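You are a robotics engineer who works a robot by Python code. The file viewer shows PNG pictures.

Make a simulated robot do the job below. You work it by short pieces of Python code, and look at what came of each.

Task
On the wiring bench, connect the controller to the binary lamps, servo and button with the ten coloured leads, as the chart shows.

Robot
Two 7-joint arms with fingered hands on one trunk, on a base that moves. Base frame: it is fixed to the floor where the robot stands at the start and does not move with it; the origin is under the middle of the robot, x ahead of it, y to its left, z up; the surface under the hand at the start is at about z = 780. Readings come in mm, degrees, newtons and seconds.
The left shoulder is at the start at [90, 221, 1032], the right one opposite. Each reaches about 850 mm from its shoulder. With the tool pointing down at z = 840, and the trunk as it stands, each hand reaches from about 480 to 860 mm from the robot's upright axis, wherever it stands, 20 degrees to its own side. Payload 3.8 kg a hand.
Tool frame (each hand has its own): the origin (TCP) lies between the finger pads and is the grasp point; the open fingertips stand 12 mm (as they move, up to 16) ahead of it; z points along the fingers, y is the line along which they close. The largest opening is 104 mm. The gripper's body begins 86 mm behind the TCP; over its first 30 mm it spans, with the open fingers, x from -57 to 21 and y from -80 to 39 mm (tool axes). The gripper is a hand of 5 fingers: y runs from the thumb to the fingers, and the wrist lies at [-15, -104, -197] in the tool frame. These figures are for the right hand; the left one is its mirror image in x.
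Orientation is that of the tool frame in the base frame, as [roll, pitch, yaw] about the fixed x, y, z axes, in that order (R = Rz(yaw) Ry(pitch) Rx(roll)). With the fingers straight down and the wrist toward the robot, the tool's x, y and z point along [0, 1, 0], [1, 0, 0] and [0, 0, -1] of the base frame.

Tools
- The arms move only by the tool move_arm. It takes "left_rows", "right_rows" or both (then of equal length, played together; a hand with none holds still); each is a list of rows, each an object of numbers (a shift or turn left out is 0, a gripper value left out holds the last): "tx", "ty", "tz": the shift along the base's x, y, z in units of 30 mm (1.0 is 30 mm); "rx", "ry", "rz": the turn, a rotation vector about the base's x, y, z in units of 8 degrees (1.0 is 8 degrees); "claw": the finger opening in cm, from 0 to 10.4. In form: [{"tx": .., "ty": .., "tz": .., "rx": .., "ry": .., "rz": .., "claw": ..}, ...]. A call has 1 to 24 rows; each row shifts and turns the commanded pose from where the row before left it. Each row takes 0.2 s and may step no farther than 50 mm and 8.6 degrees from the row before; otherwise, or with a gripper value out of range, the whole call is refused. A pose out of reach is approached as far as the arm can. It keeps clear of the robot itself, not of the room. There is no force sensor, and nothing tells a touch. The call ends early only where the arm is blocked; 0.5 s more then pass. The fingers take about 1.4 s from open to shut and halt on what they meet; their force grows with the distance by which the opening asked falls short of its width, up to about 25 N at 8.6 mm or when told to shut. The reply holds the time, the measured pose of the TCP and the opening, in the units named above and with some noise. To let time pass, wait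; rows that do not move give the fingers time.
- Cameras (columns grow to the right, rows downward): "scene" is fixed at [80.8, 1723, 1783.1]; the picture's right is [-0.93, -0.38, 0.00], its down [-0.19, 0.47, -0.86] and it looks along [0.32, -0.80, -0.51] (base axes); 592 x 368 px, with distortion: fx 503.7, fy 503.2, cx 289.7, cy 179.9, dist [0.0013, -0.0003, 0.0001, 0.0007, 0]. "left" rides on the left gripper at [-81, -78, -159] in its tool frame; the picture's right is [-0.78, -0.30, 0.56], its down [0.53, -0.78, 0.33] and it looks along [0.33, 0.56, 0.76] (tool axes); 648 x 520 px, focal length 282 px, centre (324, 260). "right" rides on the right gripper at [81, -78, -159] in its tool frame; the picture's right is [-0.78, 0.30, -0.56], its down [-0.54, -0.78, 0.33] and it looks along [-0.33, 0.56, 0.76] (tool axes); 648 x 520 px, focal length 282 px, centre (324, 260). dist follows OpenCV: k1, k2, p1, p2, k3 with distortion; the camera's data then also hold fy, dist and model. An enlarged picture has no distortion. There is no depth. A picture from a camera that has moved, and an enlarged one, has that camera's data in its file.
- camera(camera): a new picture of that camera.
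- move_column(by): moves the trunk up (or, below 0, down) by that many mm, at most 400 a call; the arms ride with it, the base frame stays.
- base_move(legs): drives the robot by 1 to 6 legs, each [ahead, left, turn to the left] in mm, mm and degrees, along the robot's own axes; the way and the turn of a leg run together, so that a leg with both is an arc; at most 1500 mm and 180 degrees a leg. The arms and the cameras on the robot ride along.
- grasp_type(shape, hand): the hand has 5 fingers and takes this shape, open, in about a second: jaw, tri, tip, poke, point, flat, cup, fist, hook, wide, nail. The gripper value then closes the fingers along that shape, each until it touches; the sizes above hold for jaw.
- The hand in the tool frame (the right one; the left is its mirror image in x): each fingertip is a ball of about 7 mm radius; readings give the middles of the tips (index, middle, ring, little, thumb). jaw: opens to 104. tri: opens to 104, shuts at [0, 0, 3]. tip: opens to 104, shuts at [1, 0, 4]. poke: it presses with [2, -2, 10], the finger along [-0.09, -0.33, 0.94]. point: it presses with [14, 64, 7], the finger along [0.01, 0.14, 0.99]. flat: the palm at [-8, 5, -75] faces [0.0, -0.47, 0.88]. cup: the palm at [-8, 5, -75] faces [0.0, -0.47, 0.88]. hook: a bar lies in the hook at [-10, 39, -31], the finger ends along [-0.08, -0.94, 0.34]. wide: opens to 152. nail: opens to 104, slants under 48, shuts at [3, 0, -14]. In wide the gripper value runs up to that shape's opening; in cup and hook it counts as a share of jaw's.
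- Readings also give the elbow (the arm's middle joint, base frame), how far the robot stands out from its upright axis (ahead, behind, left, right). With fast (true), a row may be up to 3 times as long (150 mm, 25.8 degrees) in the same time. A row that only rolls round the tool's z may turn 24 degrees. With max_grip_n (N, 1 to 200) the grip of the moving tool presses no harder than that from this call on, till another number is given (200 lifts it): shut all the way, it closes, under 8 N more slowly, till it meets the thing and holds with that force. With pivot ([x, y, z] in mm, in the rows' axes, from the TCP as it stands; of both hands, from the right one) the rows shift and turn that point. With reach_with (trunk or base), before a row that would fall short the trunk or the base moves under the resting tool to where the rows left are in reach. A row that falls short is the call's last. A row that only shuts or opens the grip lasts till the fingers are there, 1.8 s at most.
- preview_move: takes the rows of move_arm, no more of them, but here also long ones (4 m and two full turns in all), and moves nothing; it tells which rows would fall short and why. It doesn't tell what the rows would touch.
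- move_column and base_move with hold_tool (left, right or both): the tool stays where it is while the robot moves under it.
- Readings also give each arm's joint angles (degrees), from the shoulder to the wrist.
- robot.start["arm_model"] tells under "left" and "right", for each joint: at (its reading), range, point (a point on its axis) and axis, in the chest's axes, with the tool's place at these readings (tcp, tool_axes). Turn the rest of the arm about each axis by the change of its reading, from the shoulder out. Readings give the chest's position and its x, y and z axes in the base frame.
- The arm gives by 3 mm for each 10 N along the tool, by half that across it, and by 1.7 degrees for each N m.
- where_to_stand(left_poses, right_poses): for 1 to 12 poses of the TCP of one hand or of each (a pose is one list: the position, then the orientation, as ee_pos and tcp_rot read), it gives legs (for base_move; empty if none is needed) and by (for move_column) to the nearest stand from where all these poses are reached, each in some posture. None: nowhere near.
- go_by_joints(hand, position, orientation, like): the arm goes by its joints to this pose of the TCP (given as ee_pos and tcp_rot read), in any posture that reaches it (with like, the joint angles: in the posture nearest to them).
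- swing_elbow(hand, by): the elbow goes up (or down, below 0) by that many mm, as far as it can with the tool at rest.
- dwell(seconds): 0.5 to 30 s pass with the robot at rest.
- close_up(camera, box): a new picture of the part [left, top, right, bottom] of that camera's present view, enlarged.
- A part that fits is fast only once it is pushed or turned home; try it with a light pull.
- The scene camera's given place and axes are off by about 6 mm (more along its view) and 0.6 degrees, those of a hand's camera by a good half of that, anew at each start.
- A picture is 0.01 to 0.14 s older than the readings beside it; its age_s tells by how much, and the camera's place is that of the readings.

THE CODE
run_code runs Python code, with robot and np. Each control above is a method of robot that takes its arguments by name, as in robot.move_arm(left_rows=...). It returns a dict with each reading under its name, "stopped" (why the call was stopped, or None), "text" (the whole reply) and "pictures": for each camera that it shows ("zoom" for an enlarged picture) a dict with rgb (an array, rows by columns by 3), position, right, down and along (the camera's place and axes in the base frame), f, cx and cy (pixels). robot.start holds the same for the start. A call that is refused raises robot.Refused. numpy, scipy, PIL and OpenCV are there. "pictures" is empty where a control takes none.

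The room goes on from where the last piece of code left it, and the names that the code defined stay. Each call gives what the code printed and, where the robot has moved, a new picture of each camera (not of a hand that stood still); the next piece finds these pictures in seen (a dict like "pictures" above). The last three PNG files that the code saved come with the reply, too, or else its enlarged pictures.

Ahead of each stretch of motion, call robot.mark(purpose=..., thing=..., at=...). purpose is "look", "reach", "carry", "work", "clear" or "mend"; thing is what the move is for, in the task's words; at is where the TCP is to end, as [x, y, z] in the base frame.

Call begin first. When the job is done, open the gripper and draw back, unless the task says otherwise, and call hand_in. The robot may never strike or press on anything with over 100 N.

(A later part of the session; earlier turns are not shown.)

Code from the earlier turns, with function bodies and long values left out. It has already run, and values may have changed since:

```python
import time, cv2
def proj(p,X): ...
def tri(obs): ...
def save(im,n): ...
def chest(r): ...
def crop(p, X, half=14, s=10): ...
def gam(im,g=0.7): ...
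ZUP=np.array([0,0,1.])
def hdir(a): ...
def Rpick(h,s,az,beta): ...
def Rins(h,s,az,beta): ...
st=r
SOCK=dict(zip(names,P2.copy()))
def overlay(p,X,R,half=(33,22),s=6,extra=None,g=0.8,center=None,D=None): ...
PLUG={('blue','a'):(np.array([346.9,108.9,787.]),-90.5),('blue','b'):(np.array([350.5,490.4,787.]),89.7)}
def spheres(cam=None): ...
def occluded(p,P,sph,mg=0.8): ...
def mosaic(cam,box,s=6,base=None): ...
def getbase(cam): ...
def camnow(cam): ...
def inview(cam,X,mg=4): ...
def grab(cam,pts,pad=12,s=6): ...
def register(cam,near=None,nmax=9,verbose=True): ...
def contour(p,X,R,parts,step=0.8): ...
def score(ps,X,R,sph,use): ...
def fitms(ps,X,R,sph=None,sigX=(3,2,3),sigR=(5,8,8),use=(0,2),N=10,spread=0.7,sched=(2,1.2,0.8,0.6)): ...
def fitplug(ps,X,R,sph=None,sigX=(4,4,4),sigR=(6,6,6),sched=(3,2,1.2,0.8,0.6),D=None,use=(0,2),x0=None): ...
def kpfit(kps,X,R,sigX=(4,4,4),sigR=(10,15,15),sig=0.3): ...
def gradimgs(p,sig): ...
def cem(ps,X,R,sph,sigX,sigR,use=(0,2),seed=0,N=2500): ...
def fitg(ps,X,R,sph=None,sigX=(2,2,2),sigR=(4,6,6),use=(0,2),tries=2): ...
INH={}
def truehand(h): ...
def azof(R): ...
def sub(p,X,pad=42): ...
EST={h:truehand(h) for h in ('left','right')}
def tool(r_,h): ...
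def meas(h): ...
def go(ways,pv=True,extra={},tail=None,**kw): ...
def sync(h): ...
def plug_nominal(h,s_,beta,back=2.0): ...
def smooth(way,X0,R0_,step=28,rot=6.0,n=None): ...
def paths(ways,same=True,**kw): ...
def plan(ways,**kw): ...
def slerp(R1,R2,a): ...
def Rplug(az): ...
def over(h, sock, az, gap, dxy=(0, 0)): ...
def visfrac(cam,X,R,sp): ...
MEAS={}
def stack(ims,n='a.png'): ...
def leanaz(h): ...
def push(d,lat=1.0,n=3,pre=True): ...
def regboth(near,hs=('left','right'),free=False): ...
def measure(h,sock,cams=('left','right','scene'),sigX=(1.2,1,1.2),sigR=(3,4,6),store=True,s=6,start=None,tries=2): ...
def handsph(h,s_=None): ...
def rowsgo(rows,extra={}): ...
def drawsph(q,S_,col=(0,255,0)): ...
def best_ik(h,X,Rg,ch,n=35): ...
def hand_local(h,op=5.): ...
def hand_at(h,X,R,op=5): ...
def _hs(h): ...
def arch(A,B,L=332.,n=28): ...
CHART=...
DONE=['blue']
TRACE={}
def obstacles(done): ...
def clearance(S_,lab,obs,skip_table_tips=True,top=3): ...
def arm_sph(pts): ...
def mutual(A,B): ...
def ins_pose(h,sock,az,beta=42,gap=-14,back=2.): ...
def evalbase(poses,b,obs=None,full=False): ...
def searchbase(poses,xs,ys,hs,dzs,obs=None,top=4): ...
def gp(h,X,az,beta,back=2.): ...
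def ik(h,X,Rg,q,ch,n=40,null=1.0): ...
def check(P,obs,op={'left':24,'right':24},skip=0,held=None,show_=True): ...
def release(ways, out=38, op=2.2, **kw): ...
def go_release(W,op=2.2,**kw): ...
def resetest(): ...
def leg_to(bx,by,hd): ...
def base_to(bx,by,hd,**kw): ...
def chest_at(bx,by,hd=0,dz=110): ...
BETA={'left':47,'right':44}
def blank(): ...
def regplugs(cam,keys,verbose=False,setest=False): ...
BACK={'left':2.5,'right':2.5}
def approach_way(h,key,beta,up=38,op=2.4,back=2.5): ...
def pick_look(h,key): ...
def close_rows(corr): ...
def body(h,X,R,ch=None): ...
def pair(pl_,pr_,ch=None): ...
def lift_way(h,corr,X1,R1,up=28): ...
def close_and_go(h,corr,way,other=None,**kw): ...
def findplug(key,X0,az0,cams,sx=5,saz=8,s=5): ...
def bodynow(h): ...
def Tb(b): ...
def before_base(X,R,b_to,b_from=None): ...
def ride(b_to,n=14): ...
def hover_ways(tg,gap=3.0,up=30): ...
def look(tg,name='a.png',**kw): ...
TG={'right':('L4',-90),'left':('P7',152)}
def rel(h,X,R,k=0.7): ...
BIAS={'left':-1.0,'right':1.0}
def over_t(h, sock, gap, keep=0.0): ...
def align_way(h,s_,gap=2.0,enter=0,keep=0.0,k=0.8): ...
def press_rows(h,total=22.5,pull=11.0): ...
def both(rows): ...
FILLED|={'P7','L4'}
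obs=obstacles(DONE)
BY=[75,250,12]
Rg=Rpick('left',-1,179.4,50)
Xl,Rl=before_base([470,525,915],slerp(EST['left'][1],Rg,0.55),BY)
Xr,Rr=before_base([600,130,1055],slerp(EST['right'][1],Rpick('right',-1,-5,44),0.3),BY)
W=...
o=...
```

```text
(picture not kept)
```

```python
YAW={'P5':94,'L8':-92,'P7':152,'L4':-92}
def verify(s_,cams=('left','right','scene'),s=4):
    X0=SOCK[s_]+[0,0,13.8]; R0_=Rplug(YAW.get(s_,0)); sp=spheres()
    oth=[n for n in FILLED if n!=s_]
    sp=np.vstack([sp]+[[np.r_[SOCK[n]+[0,0,z],8.] for z in (6,14,22)] for n in oth])
    cs=[c for c in cams if visfrac(c,X0,R0_,sp)>0.5]
    if not cs: print(s_,'not seen'); return np.zeros((46*s,30*s,3),np.uint8)
    ps_=[sub(grab(c,[X0],pad=26),X0,34) for c in cs]
    X,R,inf=fitg(ps_,X0,R0_,sp,sigX=(0.4,0.4,1.5),sigR=(1.5,1.5,12),tries=2); YAW[s_]=np.degrees(np.arctan2(-R[1,0],-R[0,0]))
    print(s_,cs,'tip',(X+R[:,2]*27.9-SOCK[s_]).round(1),'tilt',np.degrees(R[:2,2]).round(1),'yaw',round(YAW[s_]),inf['score'])
    return np.hstack([overlay(p,X,R,(15,23),s,center=X-R[:,2]*4) for p in ps_])
COL={'blue':(35,70,190),'green':(45,150,65),'yellow':(230,190,20),'pink':(225,110,150),'red':(205,35,35),'orange':(235,115,30),'brown':(105,65,45),'black':(35,35,35),'grey':(140,142,145),'white':(225,222,215)}
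def trace(c,cams,pics=None):
    a,b=CHART[c]; A,B=SOCK[a]+[0,0,36],SOCK[b]+[0,0,36]; P0=arch(A,B); u=np.r_[(B-A)[:2],0]; u/=np.linalg.norm(u); n=np.cross(ZUP,u); s_=np.linspace(0,1,len(P0))
    w=np.sin(np.pi*s_)**2; basis=[(w,n),(w*np.cos(np.pi*s_),n),(w,u),(w*np.cos(np.pi*s_),u),(w,ZUP),(w*np.cos(np.pi*s_),ZUP),(w*np.cos(2*np.pi*s_),n)]
    Bs=np.array([f[:,None]*d for f,d in basis]); sg=np.array([30,20,15,10,10,8,6.]); V=[]; sp=spheres()
    for cam in cams:
        p=pics[cam]; im=p['rgb'].astype(np.float32)+6; col=np.array(COL[c],np.float32)+6
        d=np.linalg.norm(np.log(im/im.mean(2,keepdims=True))-np.log(col/col.mean()),axis=2); m=(d<0.33).astype(np.uint8)
        sc=p['f']/np.linalg.norm(A-p['position']); m&=1-cv2.dilate(cv2.erode(m,np.ones((int(9*sc)|1,)*2,np.uint8)),np.ones((int(9*sc)|1,)*2,np.uint8))
        V.append((p,cv2.distanceTransform(1-m,cv2.DIST_L2,3)/sc,~occluded(p,P0,sp,5)))
    g=np.random.default_rng(0); pop=g.normal(size=(6000,7))*sg
    for it in range(8):
        Q=P0+np.einsum('kj,jni->kni',pop,Bs); cost=0.5*((pop/sg)**2).sum(1)
        for p,dt,ok in V:
            uv=proj(p,Q[:,ok]); H,W=dt.shape; ins=(uv[...,0]>0)&(uv[...,0]<W-1)&(uv[...,1]>0)&(uv[...,1]<H-1)
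            cost+=np.where(ins,np.minimum(dt[np.clip(uv[...,1].astype(int),0,H-1),np.clip(uv[...,0].astype(int),0,W-1)],10),4).sum(1)*0.4
        el=pop[np.argsort(cost)[:50]]; pop=np.vstack([el,el[g.integers(0,50,2000)]+g.normal(size=(2000,7))*sg*0.3*0.7**it])
    TRACE[c]=P0+np.einsum('j,jni->ni',el[0],Bs); print(c,'arch offsets',el[0].round(),'top',TRACE[c][TRACE[c][:,2].argmax()].round())
def trace_all(cs,cams,name='b.png'):
    pts=np.vstack([arch(SOCK[CHART[c][0]]+[0,0,36],SOCK[CHART[c][1]]+[0,0,36])[::6] for c in cs]); pics={}
    for cam in cams:
        ok=inview(cam,pts,0); pics[cam]=grab(cam,pts[ok],pad=45,s=4 if cam=='scene' else 2)
    for c in cs: trace(c,cams,pics)
    ims=[]
    for cam in cams:
        im=pics[cam]['rgb'].copy()
        for c in cs:
            for u,v in proj(pics[cam],TRACE[c][::3]): cv2.circle(im,(int(u),int(v)),2,(255,0,255),-1)
        ims.append(cv2.resize(im,None,fx=300/im.shape[0],fy=300/im.shape[0],interpolation=cv2.INTER_AREA))
    save(np.hstack([i[:299] for i in ims]),name)
regboth([620,300,816])
regplugs('left',[('yellow','n'),('pink','n'),('red','f'),('white','b')],False,True); EST['right']=truehand('right')
save(np.hstack([verify(s_,('right','scene')) for s_ in ('P5','L8','P7','L4')]),'a.png')
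trace_all(['blue','green'],['right','scene'])
```

```text
reg left 1 true-cmd [-0.19  0.22 -0.71] [ 0.05 -0.01  0.  ]
 reg right 12 true-cmd [0.42 0.41 0.76] [ 0.03 -0.12 -0.01]
 regp left 3 res 0.06 true-cmd [-0.21  0.45  0.79] [0.07 0.   0.05]
P5 ['right'] tip [  0.1   0.1 -14.6] tilt [-0.7  0.1] yaw 94 (68, 104)
L8 ['right', 'scene'] tip [  0.1  -0.3 -14.2] tilt [-0.6 -0.1] yaw -83 (106, 222)
P7 ['right'] tip [ -0.    0.1 -14.3] tilt [-0.6  0.3] yaw 152 (63, 106)
L4 ['right', 'scene'] tip [  0.3  -0.2 -14.4] tilt [ 0.3 -0.3] yaw -90 (117, 215)
blue arch offsets [ 17.   9. -17.  13.   4.   6.   1.] top [631. 270. 998.]
green arch offsets [25. 17. 12. 13.  6. 10.  1.] top [ 645.  214. 1002.]
at 87 s; pictures: a.png, b.png
```

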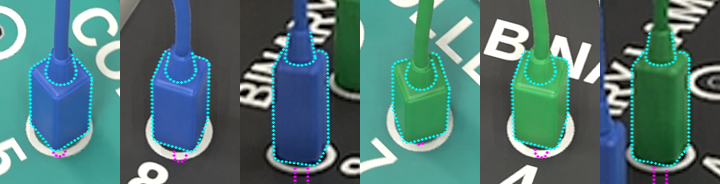

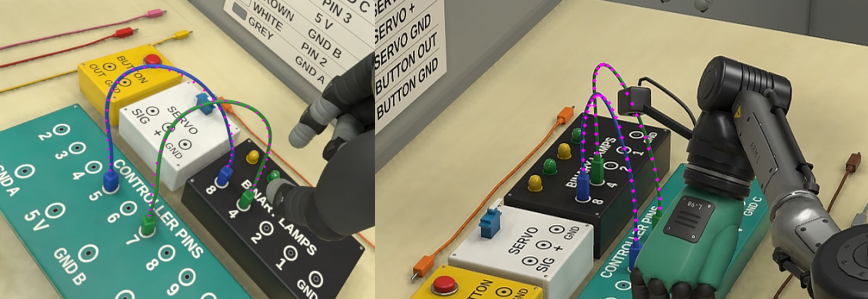

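```python
obs=obstacles(DONE)
def do_approach(h,key,beta,via=[],back=2.5,other=None,minc=5,step=30,rot=7,thing=None):
    ways={h:list(via)+approach_way(h,key,beta,back=back)}; ways.update(other or {})
    o=check(paths(ways,step=step,rot=rot),obstacles(DONE),op={'left':24,'right':24})
    robot.mark(purpose='reach',thing=thing or key[0]+' lead plug',at=ways[h][-1][0].tolist()); blank()
    if o[0][1][0]>=minc and go(ways,step=step,rot=rot):
        corr,im=pick_look(h,key); print('corr',corr); save(im,'a.png'); return corr
corr=do_approach('left',('yellow','n'),50,back=3.0,step=25,rot=6)
```

```text
clear(12 rows): left/camera btn 10@11; left/middle table 30@11; left/camera BUTTON 40@11; left/thumb ctl 56@7; left/wrist cord blue 64@6; hands/  220@6
left cmd [497.7 512.5 792.1] meas-cmd [-1.7 -1.4 -0.3] [-0.2  0.1  0.1] open 22.7 q [  89    9 -117   57   87 -113  112] elb [ 355  553 1105]
right cmd [ 598.9  127.1 1056. ] meas-cmd [-1.  -3.1 -0.1] [ 0.1 -0.   0. ] open 25.0 q [ 127   89 -111  127  -94   43 -146] elb [ 261 -234 1166]
left ('yellow', 'n') ball-plug: up 2.1 side 0.0 back -0.3 sc (81, 93) dx [ 0.   1.9 -1.8  0.6  0.4 -0. ]
corr [ 3.32 -0.04 -0.73]
at 90 s; pictures: scene, left, a.png
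```

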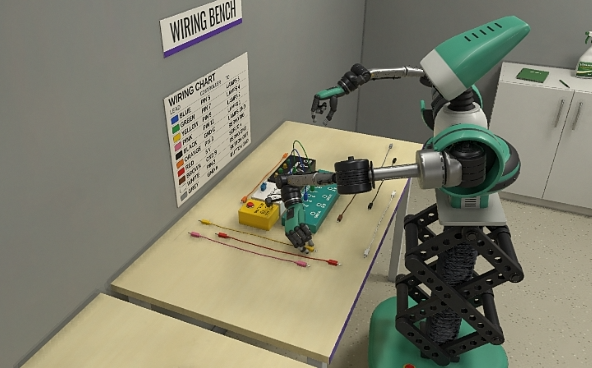

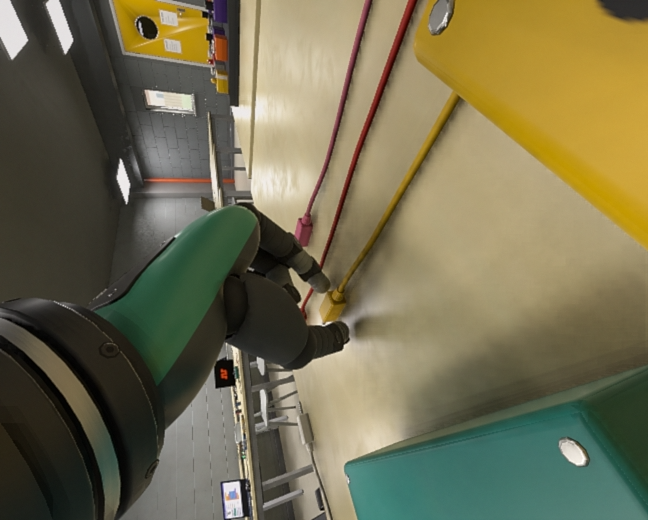

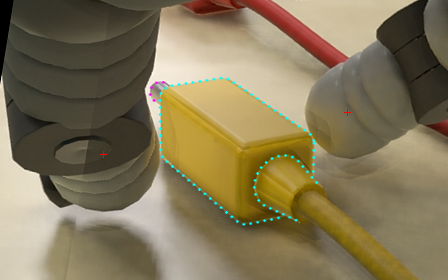

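```python
corr=np.array([1.6,0,-0.8])
Xh=np.array([365,538,880.]); Rh=Rpick('left',-1,170,76)
pair((Xh,Rh),gp('right',[715,515,787],-5,44)[1:])
robot.mark(purpose='carry',thing='yellow lead, near plug',at=Xh.tolist())
blank()
if close_and_go('left',corr,lift_way('left',corr,Xh,Rh),step=20,rot=6):
    register('right',near=[590,390,816],nmax=12,verbose=False)
    save(findplug(('yellow','f'),[715,514,787],-5,['scene','right'],sx=9,saz=6),'a.png')
```

```text
pair: gap 48 L [ 121   41 -129  130   82 -100  149] 14 R [  88  -10 -125   45 -146   21 -154] 13
clear(11 rows): left/camera btn 30@1; left/middle table 47@1; left/camera BUTTON 55@1; left/wrist cord blue 59@2; left/thumb ctl 80@4; hands/  228@2
left cmd [365. 538. 880.] meas-cmd [ 0.1  1.9 -0.1] [-0.1  0.  -0.1] open 6.4 q [ 115   45 -123  131   79 -105  148] elb [ 257  708 1209]
right cmd [ 598.9  127.1 1056. ] meas-cmd [-1.  -3.1  0. ] [ 0.1 -0.   0. ] open 25.0 q [ 128   89 -111  127  -94   43 -147] elb [ 260 -235 1163]
('yellow', 'f') ['scene', 'right'] [717.57 512.58 786.56] -3.5 sc (123, 252) [83, 51] dx [ 0.3 -1.2  2.7 -1.5  0.2 -0.1]
at 94 s; pictures: scene, left, a.png
```

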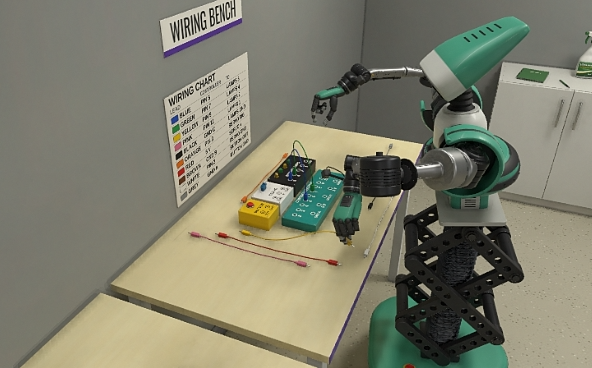

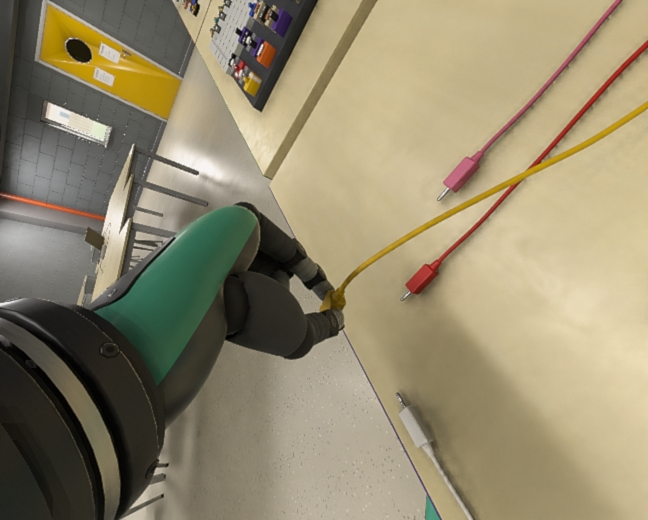

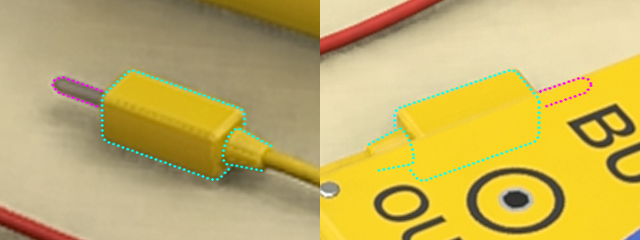

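```python
def checkarms(P,obs,ch=None):
    ch=ch or chest(st); q={h:np.array(st[h+'_joint angles'],float) for h in EST}; n=len(next(iter(P.values()))); w=dict(gap=(999,0),obs=((999,),0),mg=(999,0),err=(0,0)); B={}
    for i in range(n):
        for h in EST:
            if h in P:
                X,R=P[h][i][:2]; q[h],err,mg,pts=ik(h,X,R,q[h],ch,n=14,null=0.5); A=arm_sph(pts)
                B[h]=np.vstack([hand_at(h,X,R,20)[0],A[0]]); c=clearance(*A,obs,top=1)[0]
                if c[0]<w['obs'][0][0]: w['obs']=(c,h,i)
                if mg<w['mg'][0]: w['mg']=(round(mg),h,i)
                if err>w['err'][0]: w['err']=(round(err,1),h,i)
            elif h not in B: B[h]=bodynow(h)
        g=round(mutual(B['left'],B['right']))
        if g<w['gap'][0]: w['gap']=(g,i)
    print('arms:',w); return w
obs=obstacles(DONE)
for be in (44,50):
    Rg=Rpick('right',-1,PLUG['yellow','f'][1],be)
    for via in ([([715,400,1040],slerp(EST['right'][1],Rg,0.6)),([725,515,920],slerp(EST['right'][1],Rg,0.93))],[([720,440,1030],slerp(EST['right'][1],Rg,0.7))]):
        P=paths({'right':via+approach_way('right',('yellow','f'),be)},step=34,rot=7); print(be); check(P,obs); checkarms(P,obs)
```

```text
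44
clear(21 rows): right/thumb btn 1@18; right/camera ctl 16@20; hands/  23@12; right/middle table 29@20; right/thumb cord green 33@3; right/thumb cord blue 36@4; right/thumb BUTTON 48@16
arms: {'gap': (23, 12), 'obs': ((45, 'cord blue', 'fore'), 'right', 20), 'mg': (12, 'right', 13), 'err': (np.float64(0.0), 'right', 20)}
44
clear(21 rows): right/thumb btn 1@18; right/camera ctl 16@20; hands/  20@12; right/middle table 29@20; right/thumb cord green 31@3; right/thumb cord blue 32@4; right/thumb BUTTON 43@15
arms: {'gap': (20, 12), 'obs': ((45, 'cord blue', 'fore'), 'right', 20), 'mg': (14, 'right', 20), 'err': (np.float64(0.0), 'right', 20)}
50
clear(21 rows): right/thumb btn 0@18; right/middle table 30@20; hands/  31@12; right/thumb cord green 33@3; right/camera ctl 33@20; right/thumb cord blue 36@4; right/thumb BUTTON 48@16
arms: {'gap': (31, 12), 'obs': ((44, 'cord blue', 'fore'), 'right', 20), 'mg': (0, 'right', 13), 'err': (np.float64(29.3), 'right', 13)}
50
clear(21 rows): right/thumb btn 0@18; hands/  27@13; right/middle table 30@20; right/thumb cord green 31@3; right/thumb cord blue 32@4; right/camera ctl 33@20; right/thumb BUTTON 43@15
arms: {'gap': (27, 13), 'obs': ((44, 'cord blue', 'fore'), 'right', 20), 'mg': (4, 'right', 10), 'err': (np.float64(0.0), 'right', 20)}
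at 94 s; pictures: none, as the robot has not moved
```

```python
Rg=Rpick('right',-1,-14,44)
ways={'left':[(np.array([350,615,880.]),Rpick('left',-1,168,74))],'right':[(np.array([715,440,1040.]),slerp(EST['right'][1],Rg,0.65))]}
P=paths(ways,step=32,rot=7); o=check(P,obs); w=checkarms(P,obs)
robot.mark(purpose='reach',thing='yellow lead, far plug',at=[715,440,1040]); blank()
if o[0][1][0]>15 and w['gap'][0]>25 and go(ways,step=32,rot=7):
    register('right',near=[590,390,816],nmax=12,verbose=False)
    save(findplug(('yellow','f'),[692,520,787],-13,['scene','right','left'],sx=8,saz=6),'a.png')
    P=paths({'right':approach_way('right',('yellow','f'),44)},step=30,rot=7); check(P,obs); checkarms(P,obs)
```

```text
clear(12 rows): right/thumb cord blue 35@5; right/thumb cord green 37@3; left/index table 99@0; right/index table 99@0; hands/  119@11; left/thumb ctl 171@0; left/camera cord blue 172@0
arms: {'gap': (115, 11), 'obs': ((154, 'cord blue', 'j6'), 'right', 9), 'mg': (10, 'left', 10), 'err': (np.float64(0.0), 'right', 11)}
left cmd [350. 615. 880.] meas-cmd [-1.5 -0.1  0.3] [-0.1  0.3 -0. ] open 8.4 q [ 119   60 -130  133   68 -104  133] elb [ 186  748 1205]
right cmd [ 715.  440. 1040.] meas-cmd [-0.  -2.3 -1.7] [0.  0.2 0.2] open 25.0 q [ 117   14 -111   79 -114   40 -151] elb [ 447   56 1248]
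('yellow', 'f') ['scene', 'right'] [689.78 517.83 786.62] -16.6 sc (193, 257) [85, 115] dx [ 0.3 -2.6 -1.7  3.6  0.3  1.9]
clear(13 rows): right/thumb btn 17@9; hands/  26@7; right/middle table 29@12; right/camera ctl 56@11; right/thumb BUTTON 64@6; right/wrist cord blue 124@2
arms: {'gap': (18, 7), 'obs': ((71, 'ctl', 'j6'), 'right', 12), 'mg': (10, 'right', 12), 'err': (np.float64(0.0), 'right', 12)}
at 97 s; pictures: scene, right, left, a.png
```

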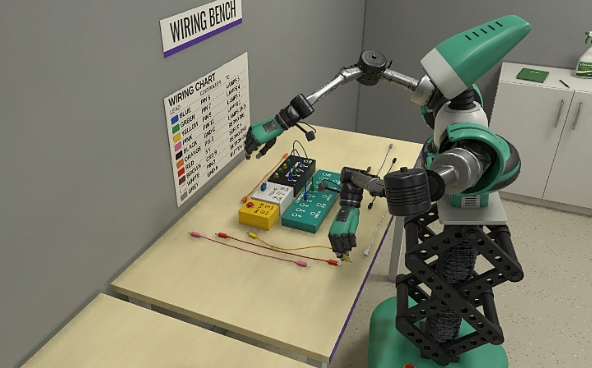

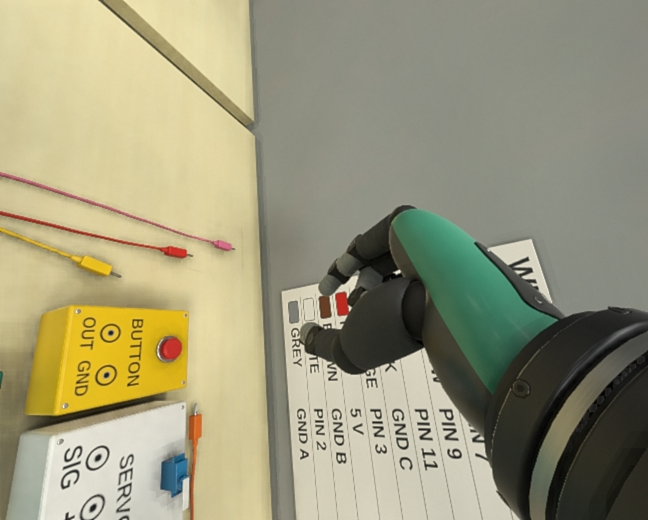

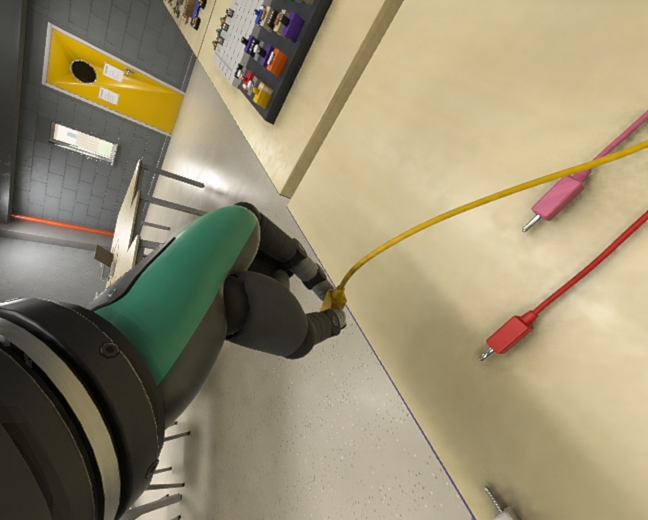

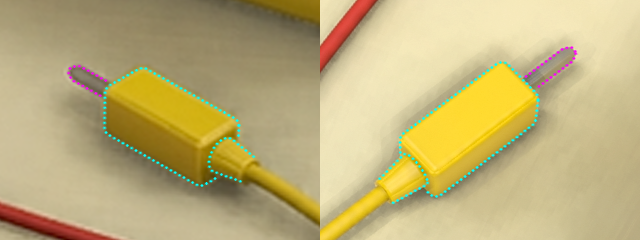

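```python
Rg=Rpick('right',-1,PLUG['yellow','f'][1],44)
via=[(np.array([728,510,860.]),slerp(EST['right'][1],Rg,0.9))]
P=paths({'right':via+approach_way('right',('yellow','f'),44,up=22)},step=30,rot=7); check(P,obs); w=checkarms(P,obs)
_aw=approach_way
def do_approach(h,key,beta,via=[],back=2.5,other=None,minc=5,step=30,rot=7,thing=None,up=38):
    ways={h:list(via)+approach_way(h,key,beta,back=back,up=up)}; ways.update(other or {}); obs=obstacles(DONE); P=paths(ways,step=step,rot=rot)
    o=check(P,obs,op={'left':24,'right':24}); w=checkarms(P,obs)
    robot.mark(purpose='reach',thing=thing or key[0]+' lead plug',at=ways[h][-1][0].tolist()); blank()
    if o[0][1][0]>=minc and w['gap'][0]>=22 and w['obs'][0][0]>=minc and go(ways,step=step,rot=rot):
        corr,im=pick_look(h,key); ax=hdir(PLUG[key][1]); corr=corr-0.5*ax*(corr@ax); print('corr',corr); save(im,'a.png'); return corr
    print('NOT DONE')
corr=do_approach('right',('yellow','f'),44,via,up=22)
```

```text
clear(14 rows): right/thumb btn 15@8; right/middle table 29@13; hands/  34@9; right/thumb BUTTON 48@6; right/camera ctl 56@12; right/wrist cord blue 123@2
arms: {'gap': (26, 9), 'obs': ((71, 'ctl', 'j6'), 'right', 13), 'mg': (10, 'right', 13), 'err': (np.float64(0.0), 'right', 13)}
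clear(14 rows): right/thumb btn 15@8; right/middle table 29@13; hands/  34@9; right/thumb BUTTON 48@6; right/camera ctl 56@12; right/wrist cord blue 123@2
arms: {'gap': (26, 9), 'obs': ((71, 'ctl', 'j6'), 'right', 13), 'mg': (10, 'right', 13), 'err': (np.float64(0.0), 'right', 13)}
right cmd [684.9 519.3 791.8] meas-cmd [-1.  -2.3 -0.6] [-0.2  0.1 -0. ] open 25.2 q [  78   -9 -104   50 -160   41 -157] elb [ 413  171 1057]
right ('yellow', 'f') ball-plug: up 1.5 side -2.6 back 1.5 sc (80, 101) dx [-0.8  0.1 -0.8  0.5  0.5  0. ]
corr [ 0.28  2.63 -0.17]
at 101 s; pictures: scene, right, a.png
```

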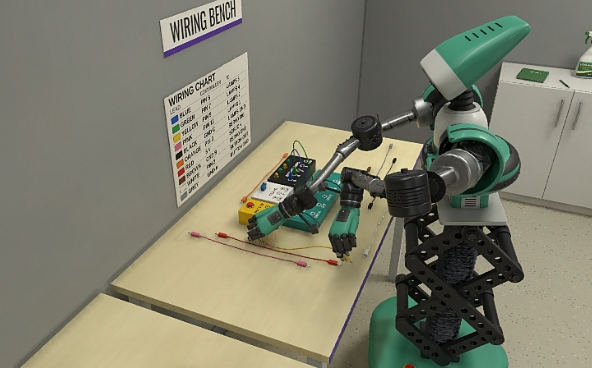

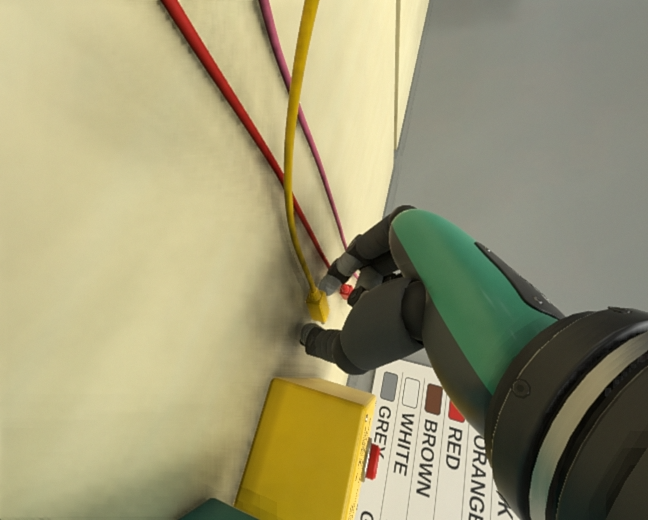

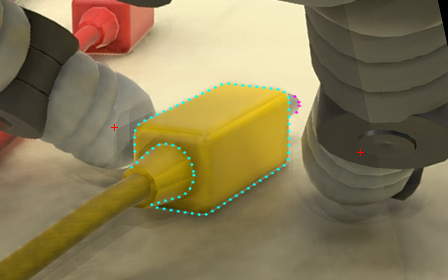

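```python
PI=[('left',*ins_pose('left','P9',150,50)),('right',*ins_pose('right','L2',-90,44))]
print(evalbase(PI,(*st['robot x, y, heading'],110),obs,True))
res=searchbase(PI,[0,40,80],[50,100,150,200],[0,10],[110],obs,6)
for az in (140,150,160): print(az,clearance(*hand_at('left',*ins_pose('left','P9',az,50),22),obs))
print(clearance(*hand_at('right',*PI[1][1:],22),obs)); pair(PI[0][1:],PI[1][1:],chest_at(30,120,10))
```

```text
[(17, 110, array([ 57,  -6, -90,  85, -10, -94, 155]), array([309., 463., 966.])), (41, 113, array([  72,   74,  -88,  101,  -94,   14, -131]), array([ 325., -202., 1109.]))]
   (32, (0, 50, 10, 110), [(32, 110), (44, 113)])
   (29, (0, 100, 10, 110), [(29, 110), (51, 113)])
   (28, (0, 50, 0, 110), [(28, 110), (39, 113)])
   (28, (40, 50, 10, 110), [(28, 110), (30, 113)])
   (26, (0, 100, 0, 110), [(26, 110), (45, 113)])
   (26, (0, 150, 10, 110), [(26, 110), (49, 113)])
140 [(2, 'ctl', 'little'), (12, 'cord green', 'index'), (13, 'plug P7', 'middle')]
150 [(2, 'ctl', 'little'), (17, 'plug P7', 'index'), (19, 'cord green', 'index')]
160 [(2, 'ctl', 'little'), (20, 'plug P7', 'index'), (23, 'cord green', 'index')]
[(8, 'lmp', 'index'), (18, 'led', 'index'), (31, 'plug L4', 'index')]
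pair: gap 69 L [ 52  16 -78  98 -12 -83 146] 26 R [  72   48  -82   87 -120   23 -105] 44
at 101 s; pictures: none, as the robot has not moved
```

```python
def close_and_go(h,corr,way,other=None,minc=4,held=False,dry=False,**kw):
    X0,R0_=EST[h]; EST[h]=(X0+corr,R0_); INH[h]=plug_nominal(h,-1,BETA[h],BACK[h]-1.0); obs=obstacles(DONE)
    try:
        ways={h:way}; ways.update(other or {}); P=paths(ways,**kw); o=check(P,obs,op={'left':5,'right':5},skip=2,held=held); w=checkarms(P,obs); rows=plan(ways,**kw)
    finally: EST[h]=(X0,R0_)
    for k in rows: rows[k]=(close_rows(corr) if k.startswith(h) else [{'tx':0.0}]*2)+rows[k]
    if len(rows[k])>24: print('too long',len(rows[k])); return None
    t_=robot.preview_move(**rows)['text']
    if 'short' in t_: print('NOT MOVED:',[l for l in t_.split('\n') if 'short' in l]); return None
    bad=[a for a in o if a[1][0]<minc and a[0][0]!='span']
    if dry or bad or w['gap'][0]<20 or w['obs'][0][0]<minc: print('NOT MOVED'); return None
    return rowsgo(rows)
Xl,Rl=ins_pose('left','P9',150,50); Xr,Rr=ins_pose('right','L2',-90,44); Xl[2]=1020; Xr[2]=1035; Xl[1]-=5; Xr[1]-=5
X,R=EST['right']; X=X+corr; XL,RL=EST['left']
wr=[(X+[3,0,35],slerp(R,Rr,0.04),None,2),(np.array([700,470,930.]),slerp(R,Rr,0.45),None,6),(np.array([690,340,1060.]),slerp(R,Rr,0.9),None,6),(np.array([685,200,1065.]),Rr,None,4),(Xr,Rr,None,2.5)]
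wl=[(XL+[15,0,8],RL,None,2),(np.array([420,560,930.]),slerp(RL,Rl,0.3),None,6),(np.array([530,410,1030.]),slerp(RL,Rl,0.8),None,6),(np.array([570,250,1055.]),Rl,None,4),(Xl,Rl,None,2.5)]
robot.mark(purpose='carry',thing='yellow lead to LAMPS 2 and PIN 9',at=Xr.tolist()); blank()
close_and_go('right',corr,wr,other={'left':wl},held=True,step=42,rot=8.4)
```

```text
clear(22 rows): span/  -4@2; right/thumb btn 24@3; hands/  24@2; right plug/plug btn 28@4; right plug/plug cord green 37@19; right plug/plug table 41@2; right plug/plug BUTTON 50@5
arms: {'gap': (16, 2), 'obs': ((76, 'cord blue', 'j6'), 'right', 7), 'mg': (7, 'left', 8), 'err': (np.float64(0.0), 'right', 21)}
NOT MOVED
at 101 s; pictures: scene, a.png
```

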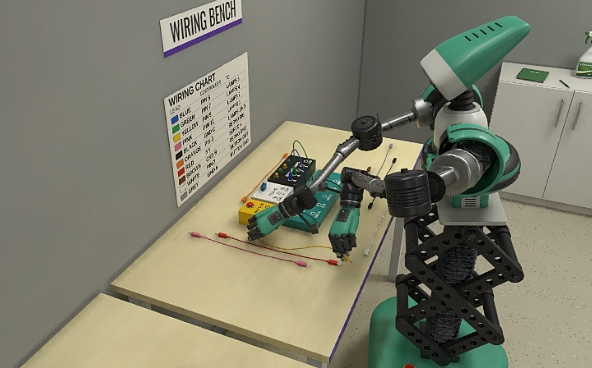

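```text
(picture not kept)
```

```python
wl=[(XL+[8,4,12],slerp(RL,Rl,0.12),None,2),(np.array([420,575,930.]),slerp(RL,Rl,0.4),None,6),(np.array([530,420,1030.]),slerp(RL,Rl,0.85),None,6),(np.array([570,250,1055.]),Rl,None,4),(Xl,Rl,None,2.5)]
wr[0]=(X+[8,-3,35],slerp(R,Rr,0.05),None,2)
blank()
if close_and_go('right',corr,wr,other={'left':wl},held=True,step=42,rot=8.4):
    TG={'right':('L2',-90),'left':('P9',150)}; look(TG,sigX=(1.5,1.5,2),sigR=(4,5,8))
```

```text
clear(22 rows): span/  -18@2; right/thumb btn 22@2; right plug/plug btn 26@4; right plug/plug cord green 37@19; right plug/plug table 41@2; right plug/plug BUTTON 48@5; left plug/plug cord green 50@19
arms: {'gap': (41, 0), 'obs': ((75, 'cord blue', 'j6'), 'right', 7), 'mg': (3, 'left', 9), 'err': (np.float64(0.0), 'right', 21)}
left cmd [ 581.8  149.6 1020. ] meas-cmd [-1.5  1.5  1.2] [-0.1  0.1 -0.1] open 7.0 q [ 102   -8  -97   96   38 -100  169] elb [ 374  467 1182]
right cmd [ 679.2  116.1 1035. ] meas-cmd [ 1.4 -1.4 -1.9] [ 0.3  0.  -0.1] open 0.0 q [  70   79  -60  108  -89   40 -128] elb [ 299 -215 1140]
 reg left 8 true-cmd [-1.14  1.63  1.76] [-0.15 -0.01 -0.09]
 reg right 10 true-cmd [ 1.66 -1.05 -1.79] [ 0.16  0.16 -0.15]
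right L2 ['left', 'right', 'scene'] TIP [ -3.47  -4.36 169.22] tilt [-6.78 10.42] | sc (46, 236) [23, 25, 11] sd [0.31 0.76] dx [-3.1 -2.8 -3.4  7.  10.1  3. ]
left P9 ['left', 'right', 'scene'] TIP [  0.44  -2.94 173.58] tilt [-0.94  0.77] | sc (101, 180) [52, 75, 1] sd [0.14 0.23] dx [ 2.  -0.1 -0.1  0.3 -1.3  1.5]
at 112 s; pictures: scene, right, left, a.png
```

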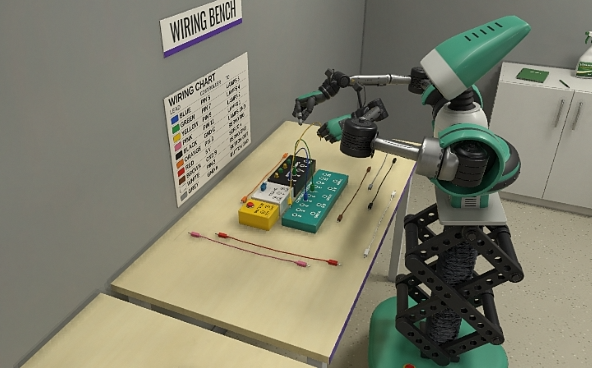

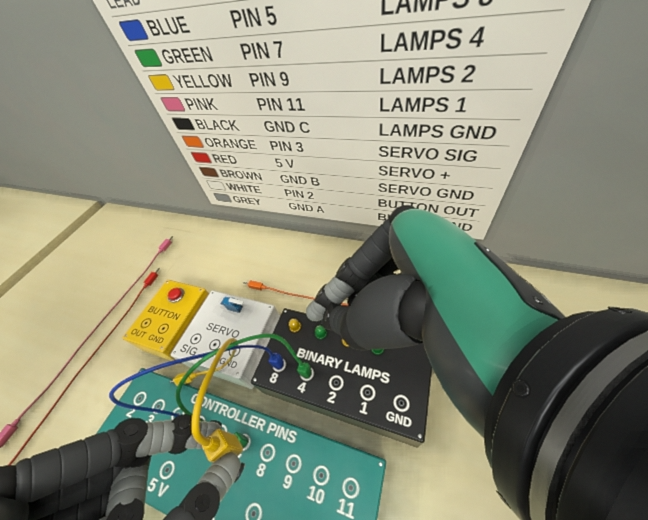

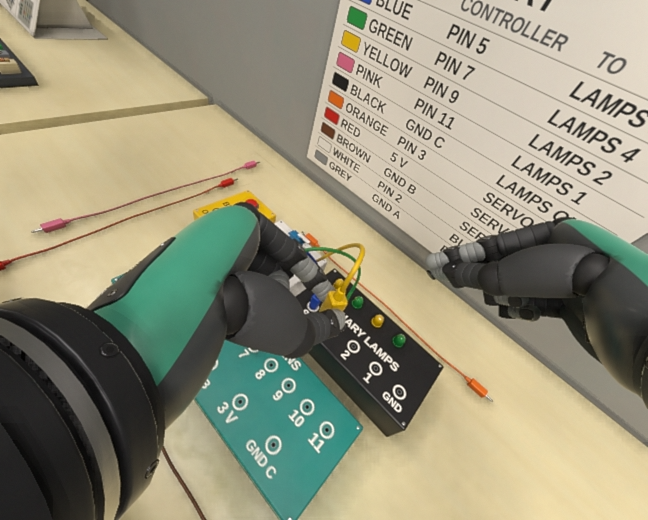

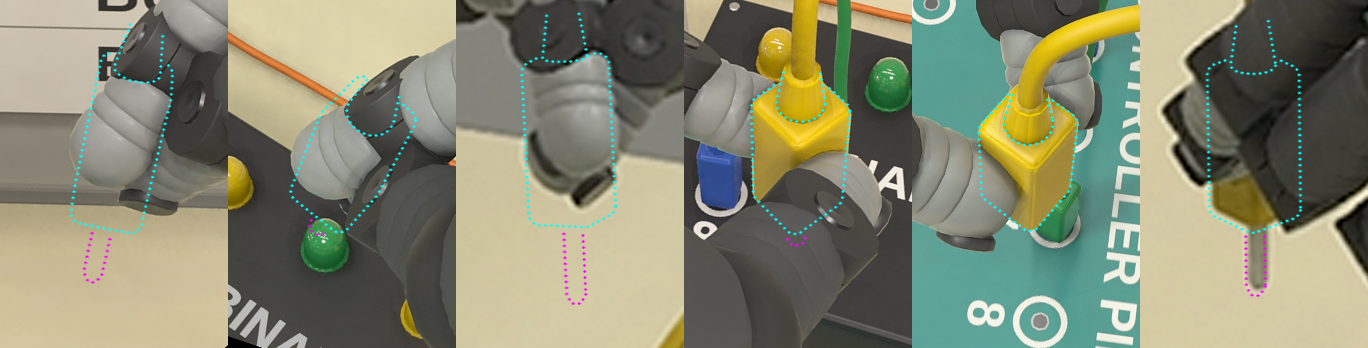

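```python
print(st['right_fingertips'])
X=np.array([620,250,930.])
a=crop(grab('scene',[X],pad=150),X,(150,150),3); X2=np.array([620,250,880.]); b=crop(grab('right',[X2],pad=130,s=4),X2,(150,150),3)
save(np.hstack([gam(a['rgb'],0.8),gam(b['rgb'],0.8)]),'a.png'); QA,QB=a,b
```

```text
[[4.0, -8.8, 0.3], [-9.2, -3.2, -52.8], [-23.7, -5.9, -61.5], [-36.5, -7.0, -67.0], [-6.9, 4.0, -1.4]]
at 116 s; pictures: a.png
```

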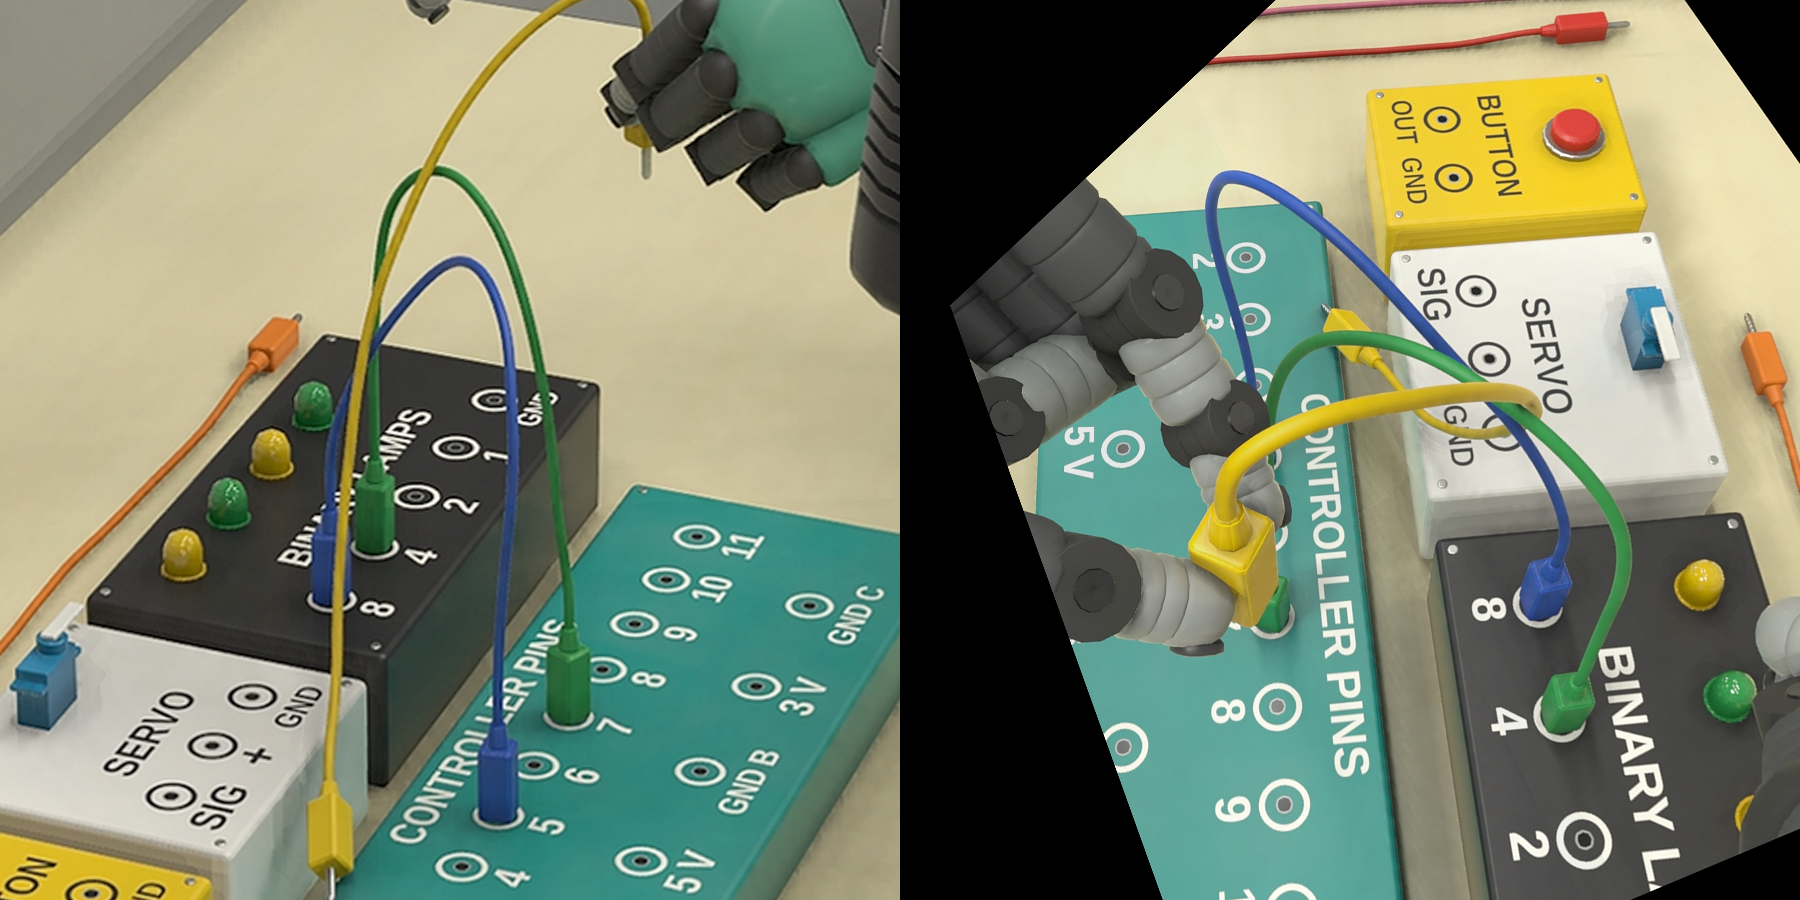

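```python
XL,RL=EST['left']; XR,RR_=EST['right']
R1=Rins('left',-1,130,50); R2=Rins('left',-1,112,50)
ways={'left':[(np.array([580,185,1130.]),slerp(RL,R1,0.7)),(np.array([585,170,1245.]),R2)],'right':[(np.array([670,-110,1000.]),Rins('right',-1,-90,44),3.0)]}
P=paths(ways,step=22,rot=5); o=check(P,obs); w=checkarms(P,obs)
robot.mark(purpose='mend',thing='yellow lead, loose end',at=[585,170,1245]); blank()
if w['gap'][0]>25: go(ways,step=22,rot=5)
```

```text
clear(12 rows): left/index cord green 60@0; hands/  70@0; right/thumb cord green 83@0; left/index cord blue 91@0; left/index table 99@0; right/index table 99@0; right/thumb cord blue 130@0
arms: {'gap': (71, 0), 'obs': ((234, 'cord green', 'j6'), 'left', 0), 'mg': (0, 'right', 8), 'err': (np.float64(45.2), 'right', 11)}
left cmd [ 585.  170. 1245.] meas-cmd [-0.8 -0.1  0.3] [ 0.1  0.  -0.2] open 8.2 q [110  13 -69  99  60 -75 117] elb [ 345  574 1236]
right cmd [ 670. -110. 1000.] meas-cmd [-0.3 -2.7 -3.8] [ 0.3  0.1 -0.1] open 27.3 q [   9   63   23   84  -81   70 -170] elb [ 250 -206 1037]
at 121 s; pictures: scene, right, left, a.png
```

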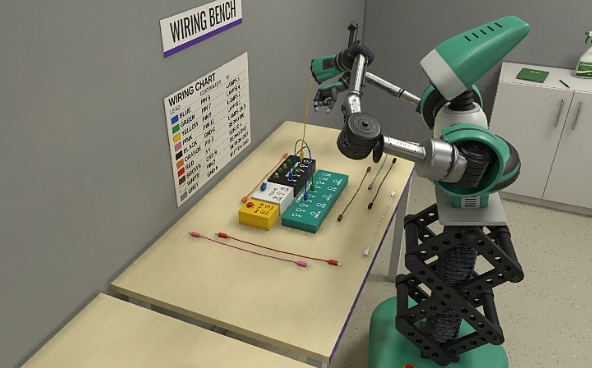

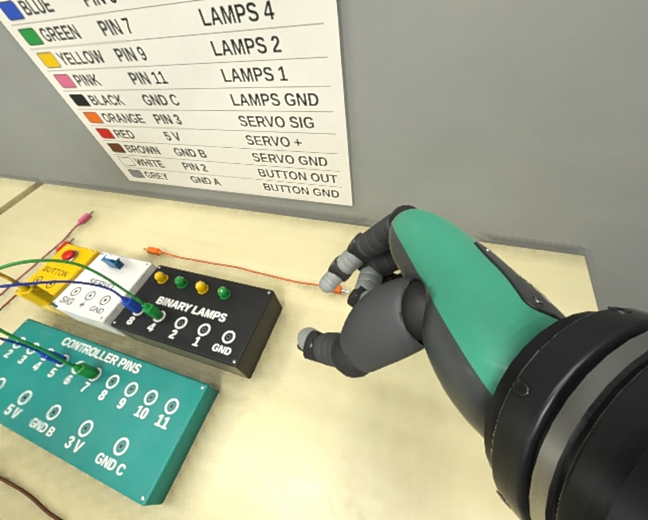

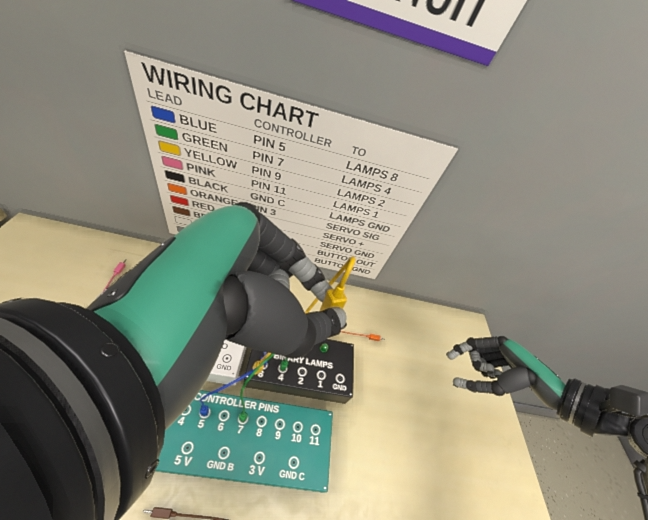

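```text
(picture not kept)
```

```python
regboth([620,150,820])
X,e=tri([(camnow('scene'),302,155),(camnow('right'),37,297),(camnow('left'),262,364)]); print(X,e)
ims=[crop(grab(c,[X],pad=60),X,(60,70),3.5) for c in ('scene','right','left')]
save(np.hstack([gam(i['rgb'],0.8) for i in ims]),'a.png')
print(robot.camera(camera='scene')['taken'],st['clock'])
```

```text
reg left 10 true-cmd [-0.69 -0.66  0.58] [ 0.08  0.04 -0.25]
 reg right 11 true-cmd [-0.54 -2.42 -2.91] [ 0.17  0.04 -0.14]
[635.86 207.91 952.17] [2.6936970139274843, 3.1019652408638207, 5.023881273572127]
 121.2
at 121 s; pictures: a.png
```

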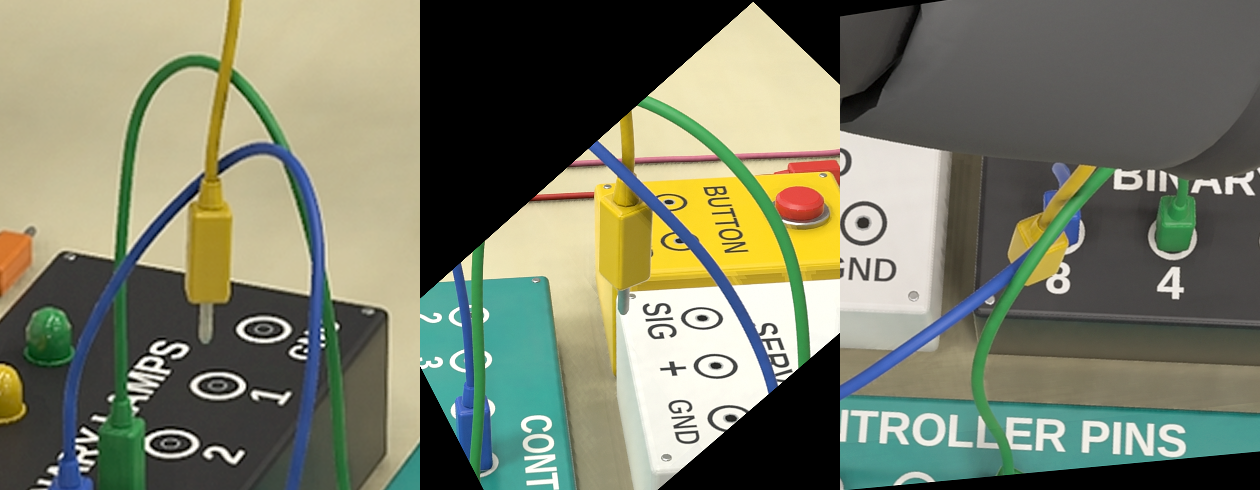

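```python
old=dict(TRACE)
trace_all(['blue','green'],['left','scene'],'a.png')
for c in ('blue','green'): print(c,'moved',np.linalg.norm(TRACE[c]-old[c],axis=1).max().round(),'dist to plug',np.linalg.norm(TRACE[c]-X-[0,0,15],axis=1).min().round())
TRACE.update(old)
X2=np.array([610,190,1110.]); save(gam(crop(grab('scene',[X2],pad=130,s=4),X2,(100,200),2)['rgb']),'b.png')
```

```text
blue arch offsets [-30.   9.  -3.  16.   1.  16.   1.] top [602. 234. 995.]
green arch offsets [ 9. 11.  8. 13.  8. 12.  3.] top [ 632.  201. 1004.]
blue moved 49.0 dist to plug 6.0
green moved 19.0 dist to plug 35.0
at 121 s; pictures: a.png, b.png
```

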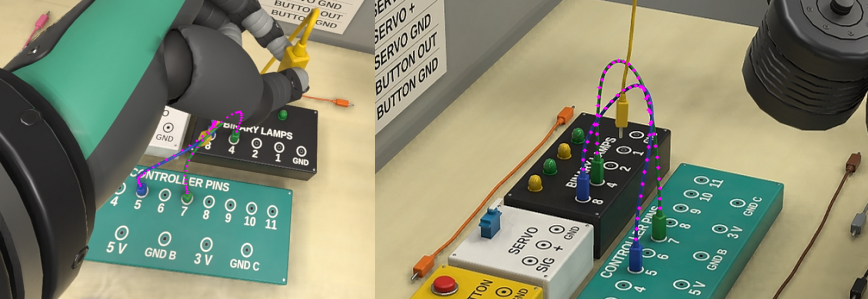

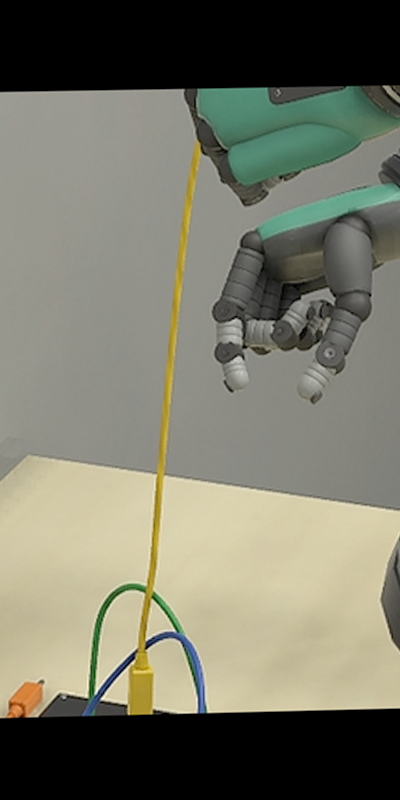

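```python
XL,RL=EST['left']
ways={'left':[(np.array([595,255,1222.]),RL),(np.array([600,320,1225.]),RL)]}
robot.mark(purpose='mend',thing='yellow lead, loose end',at=[600,320,1225]); blank()
if go(ways,step=16,rot=5):
    X2=np.array([635,320,1070.]); save(gam(crop(grab('scene',[X2+[0,0,130],X2-[0,0,130]],pad=70,s=4),X2,(110,200),2)['rgb']),'a.png')
```

```text
left cmd [ 600.  320. 1225.] meas-cmd [-1.7  1.7 -0.5] [ 0.1 -0.1 -0.3] open 8.5 q [103  38 -65 109  68 -68 102] elb [ 285  685 1193]
right cmd [ 670. -110. 1000.] meas-cmd [-0.3 -2.8 -3.7] [ 0.3  0.1 -0.1] open 27.3 q [   9   63   23   84  -81   70 -170] elb [ 252 -208 1035]
at 124 s; pictures: scene, left, a.png
```

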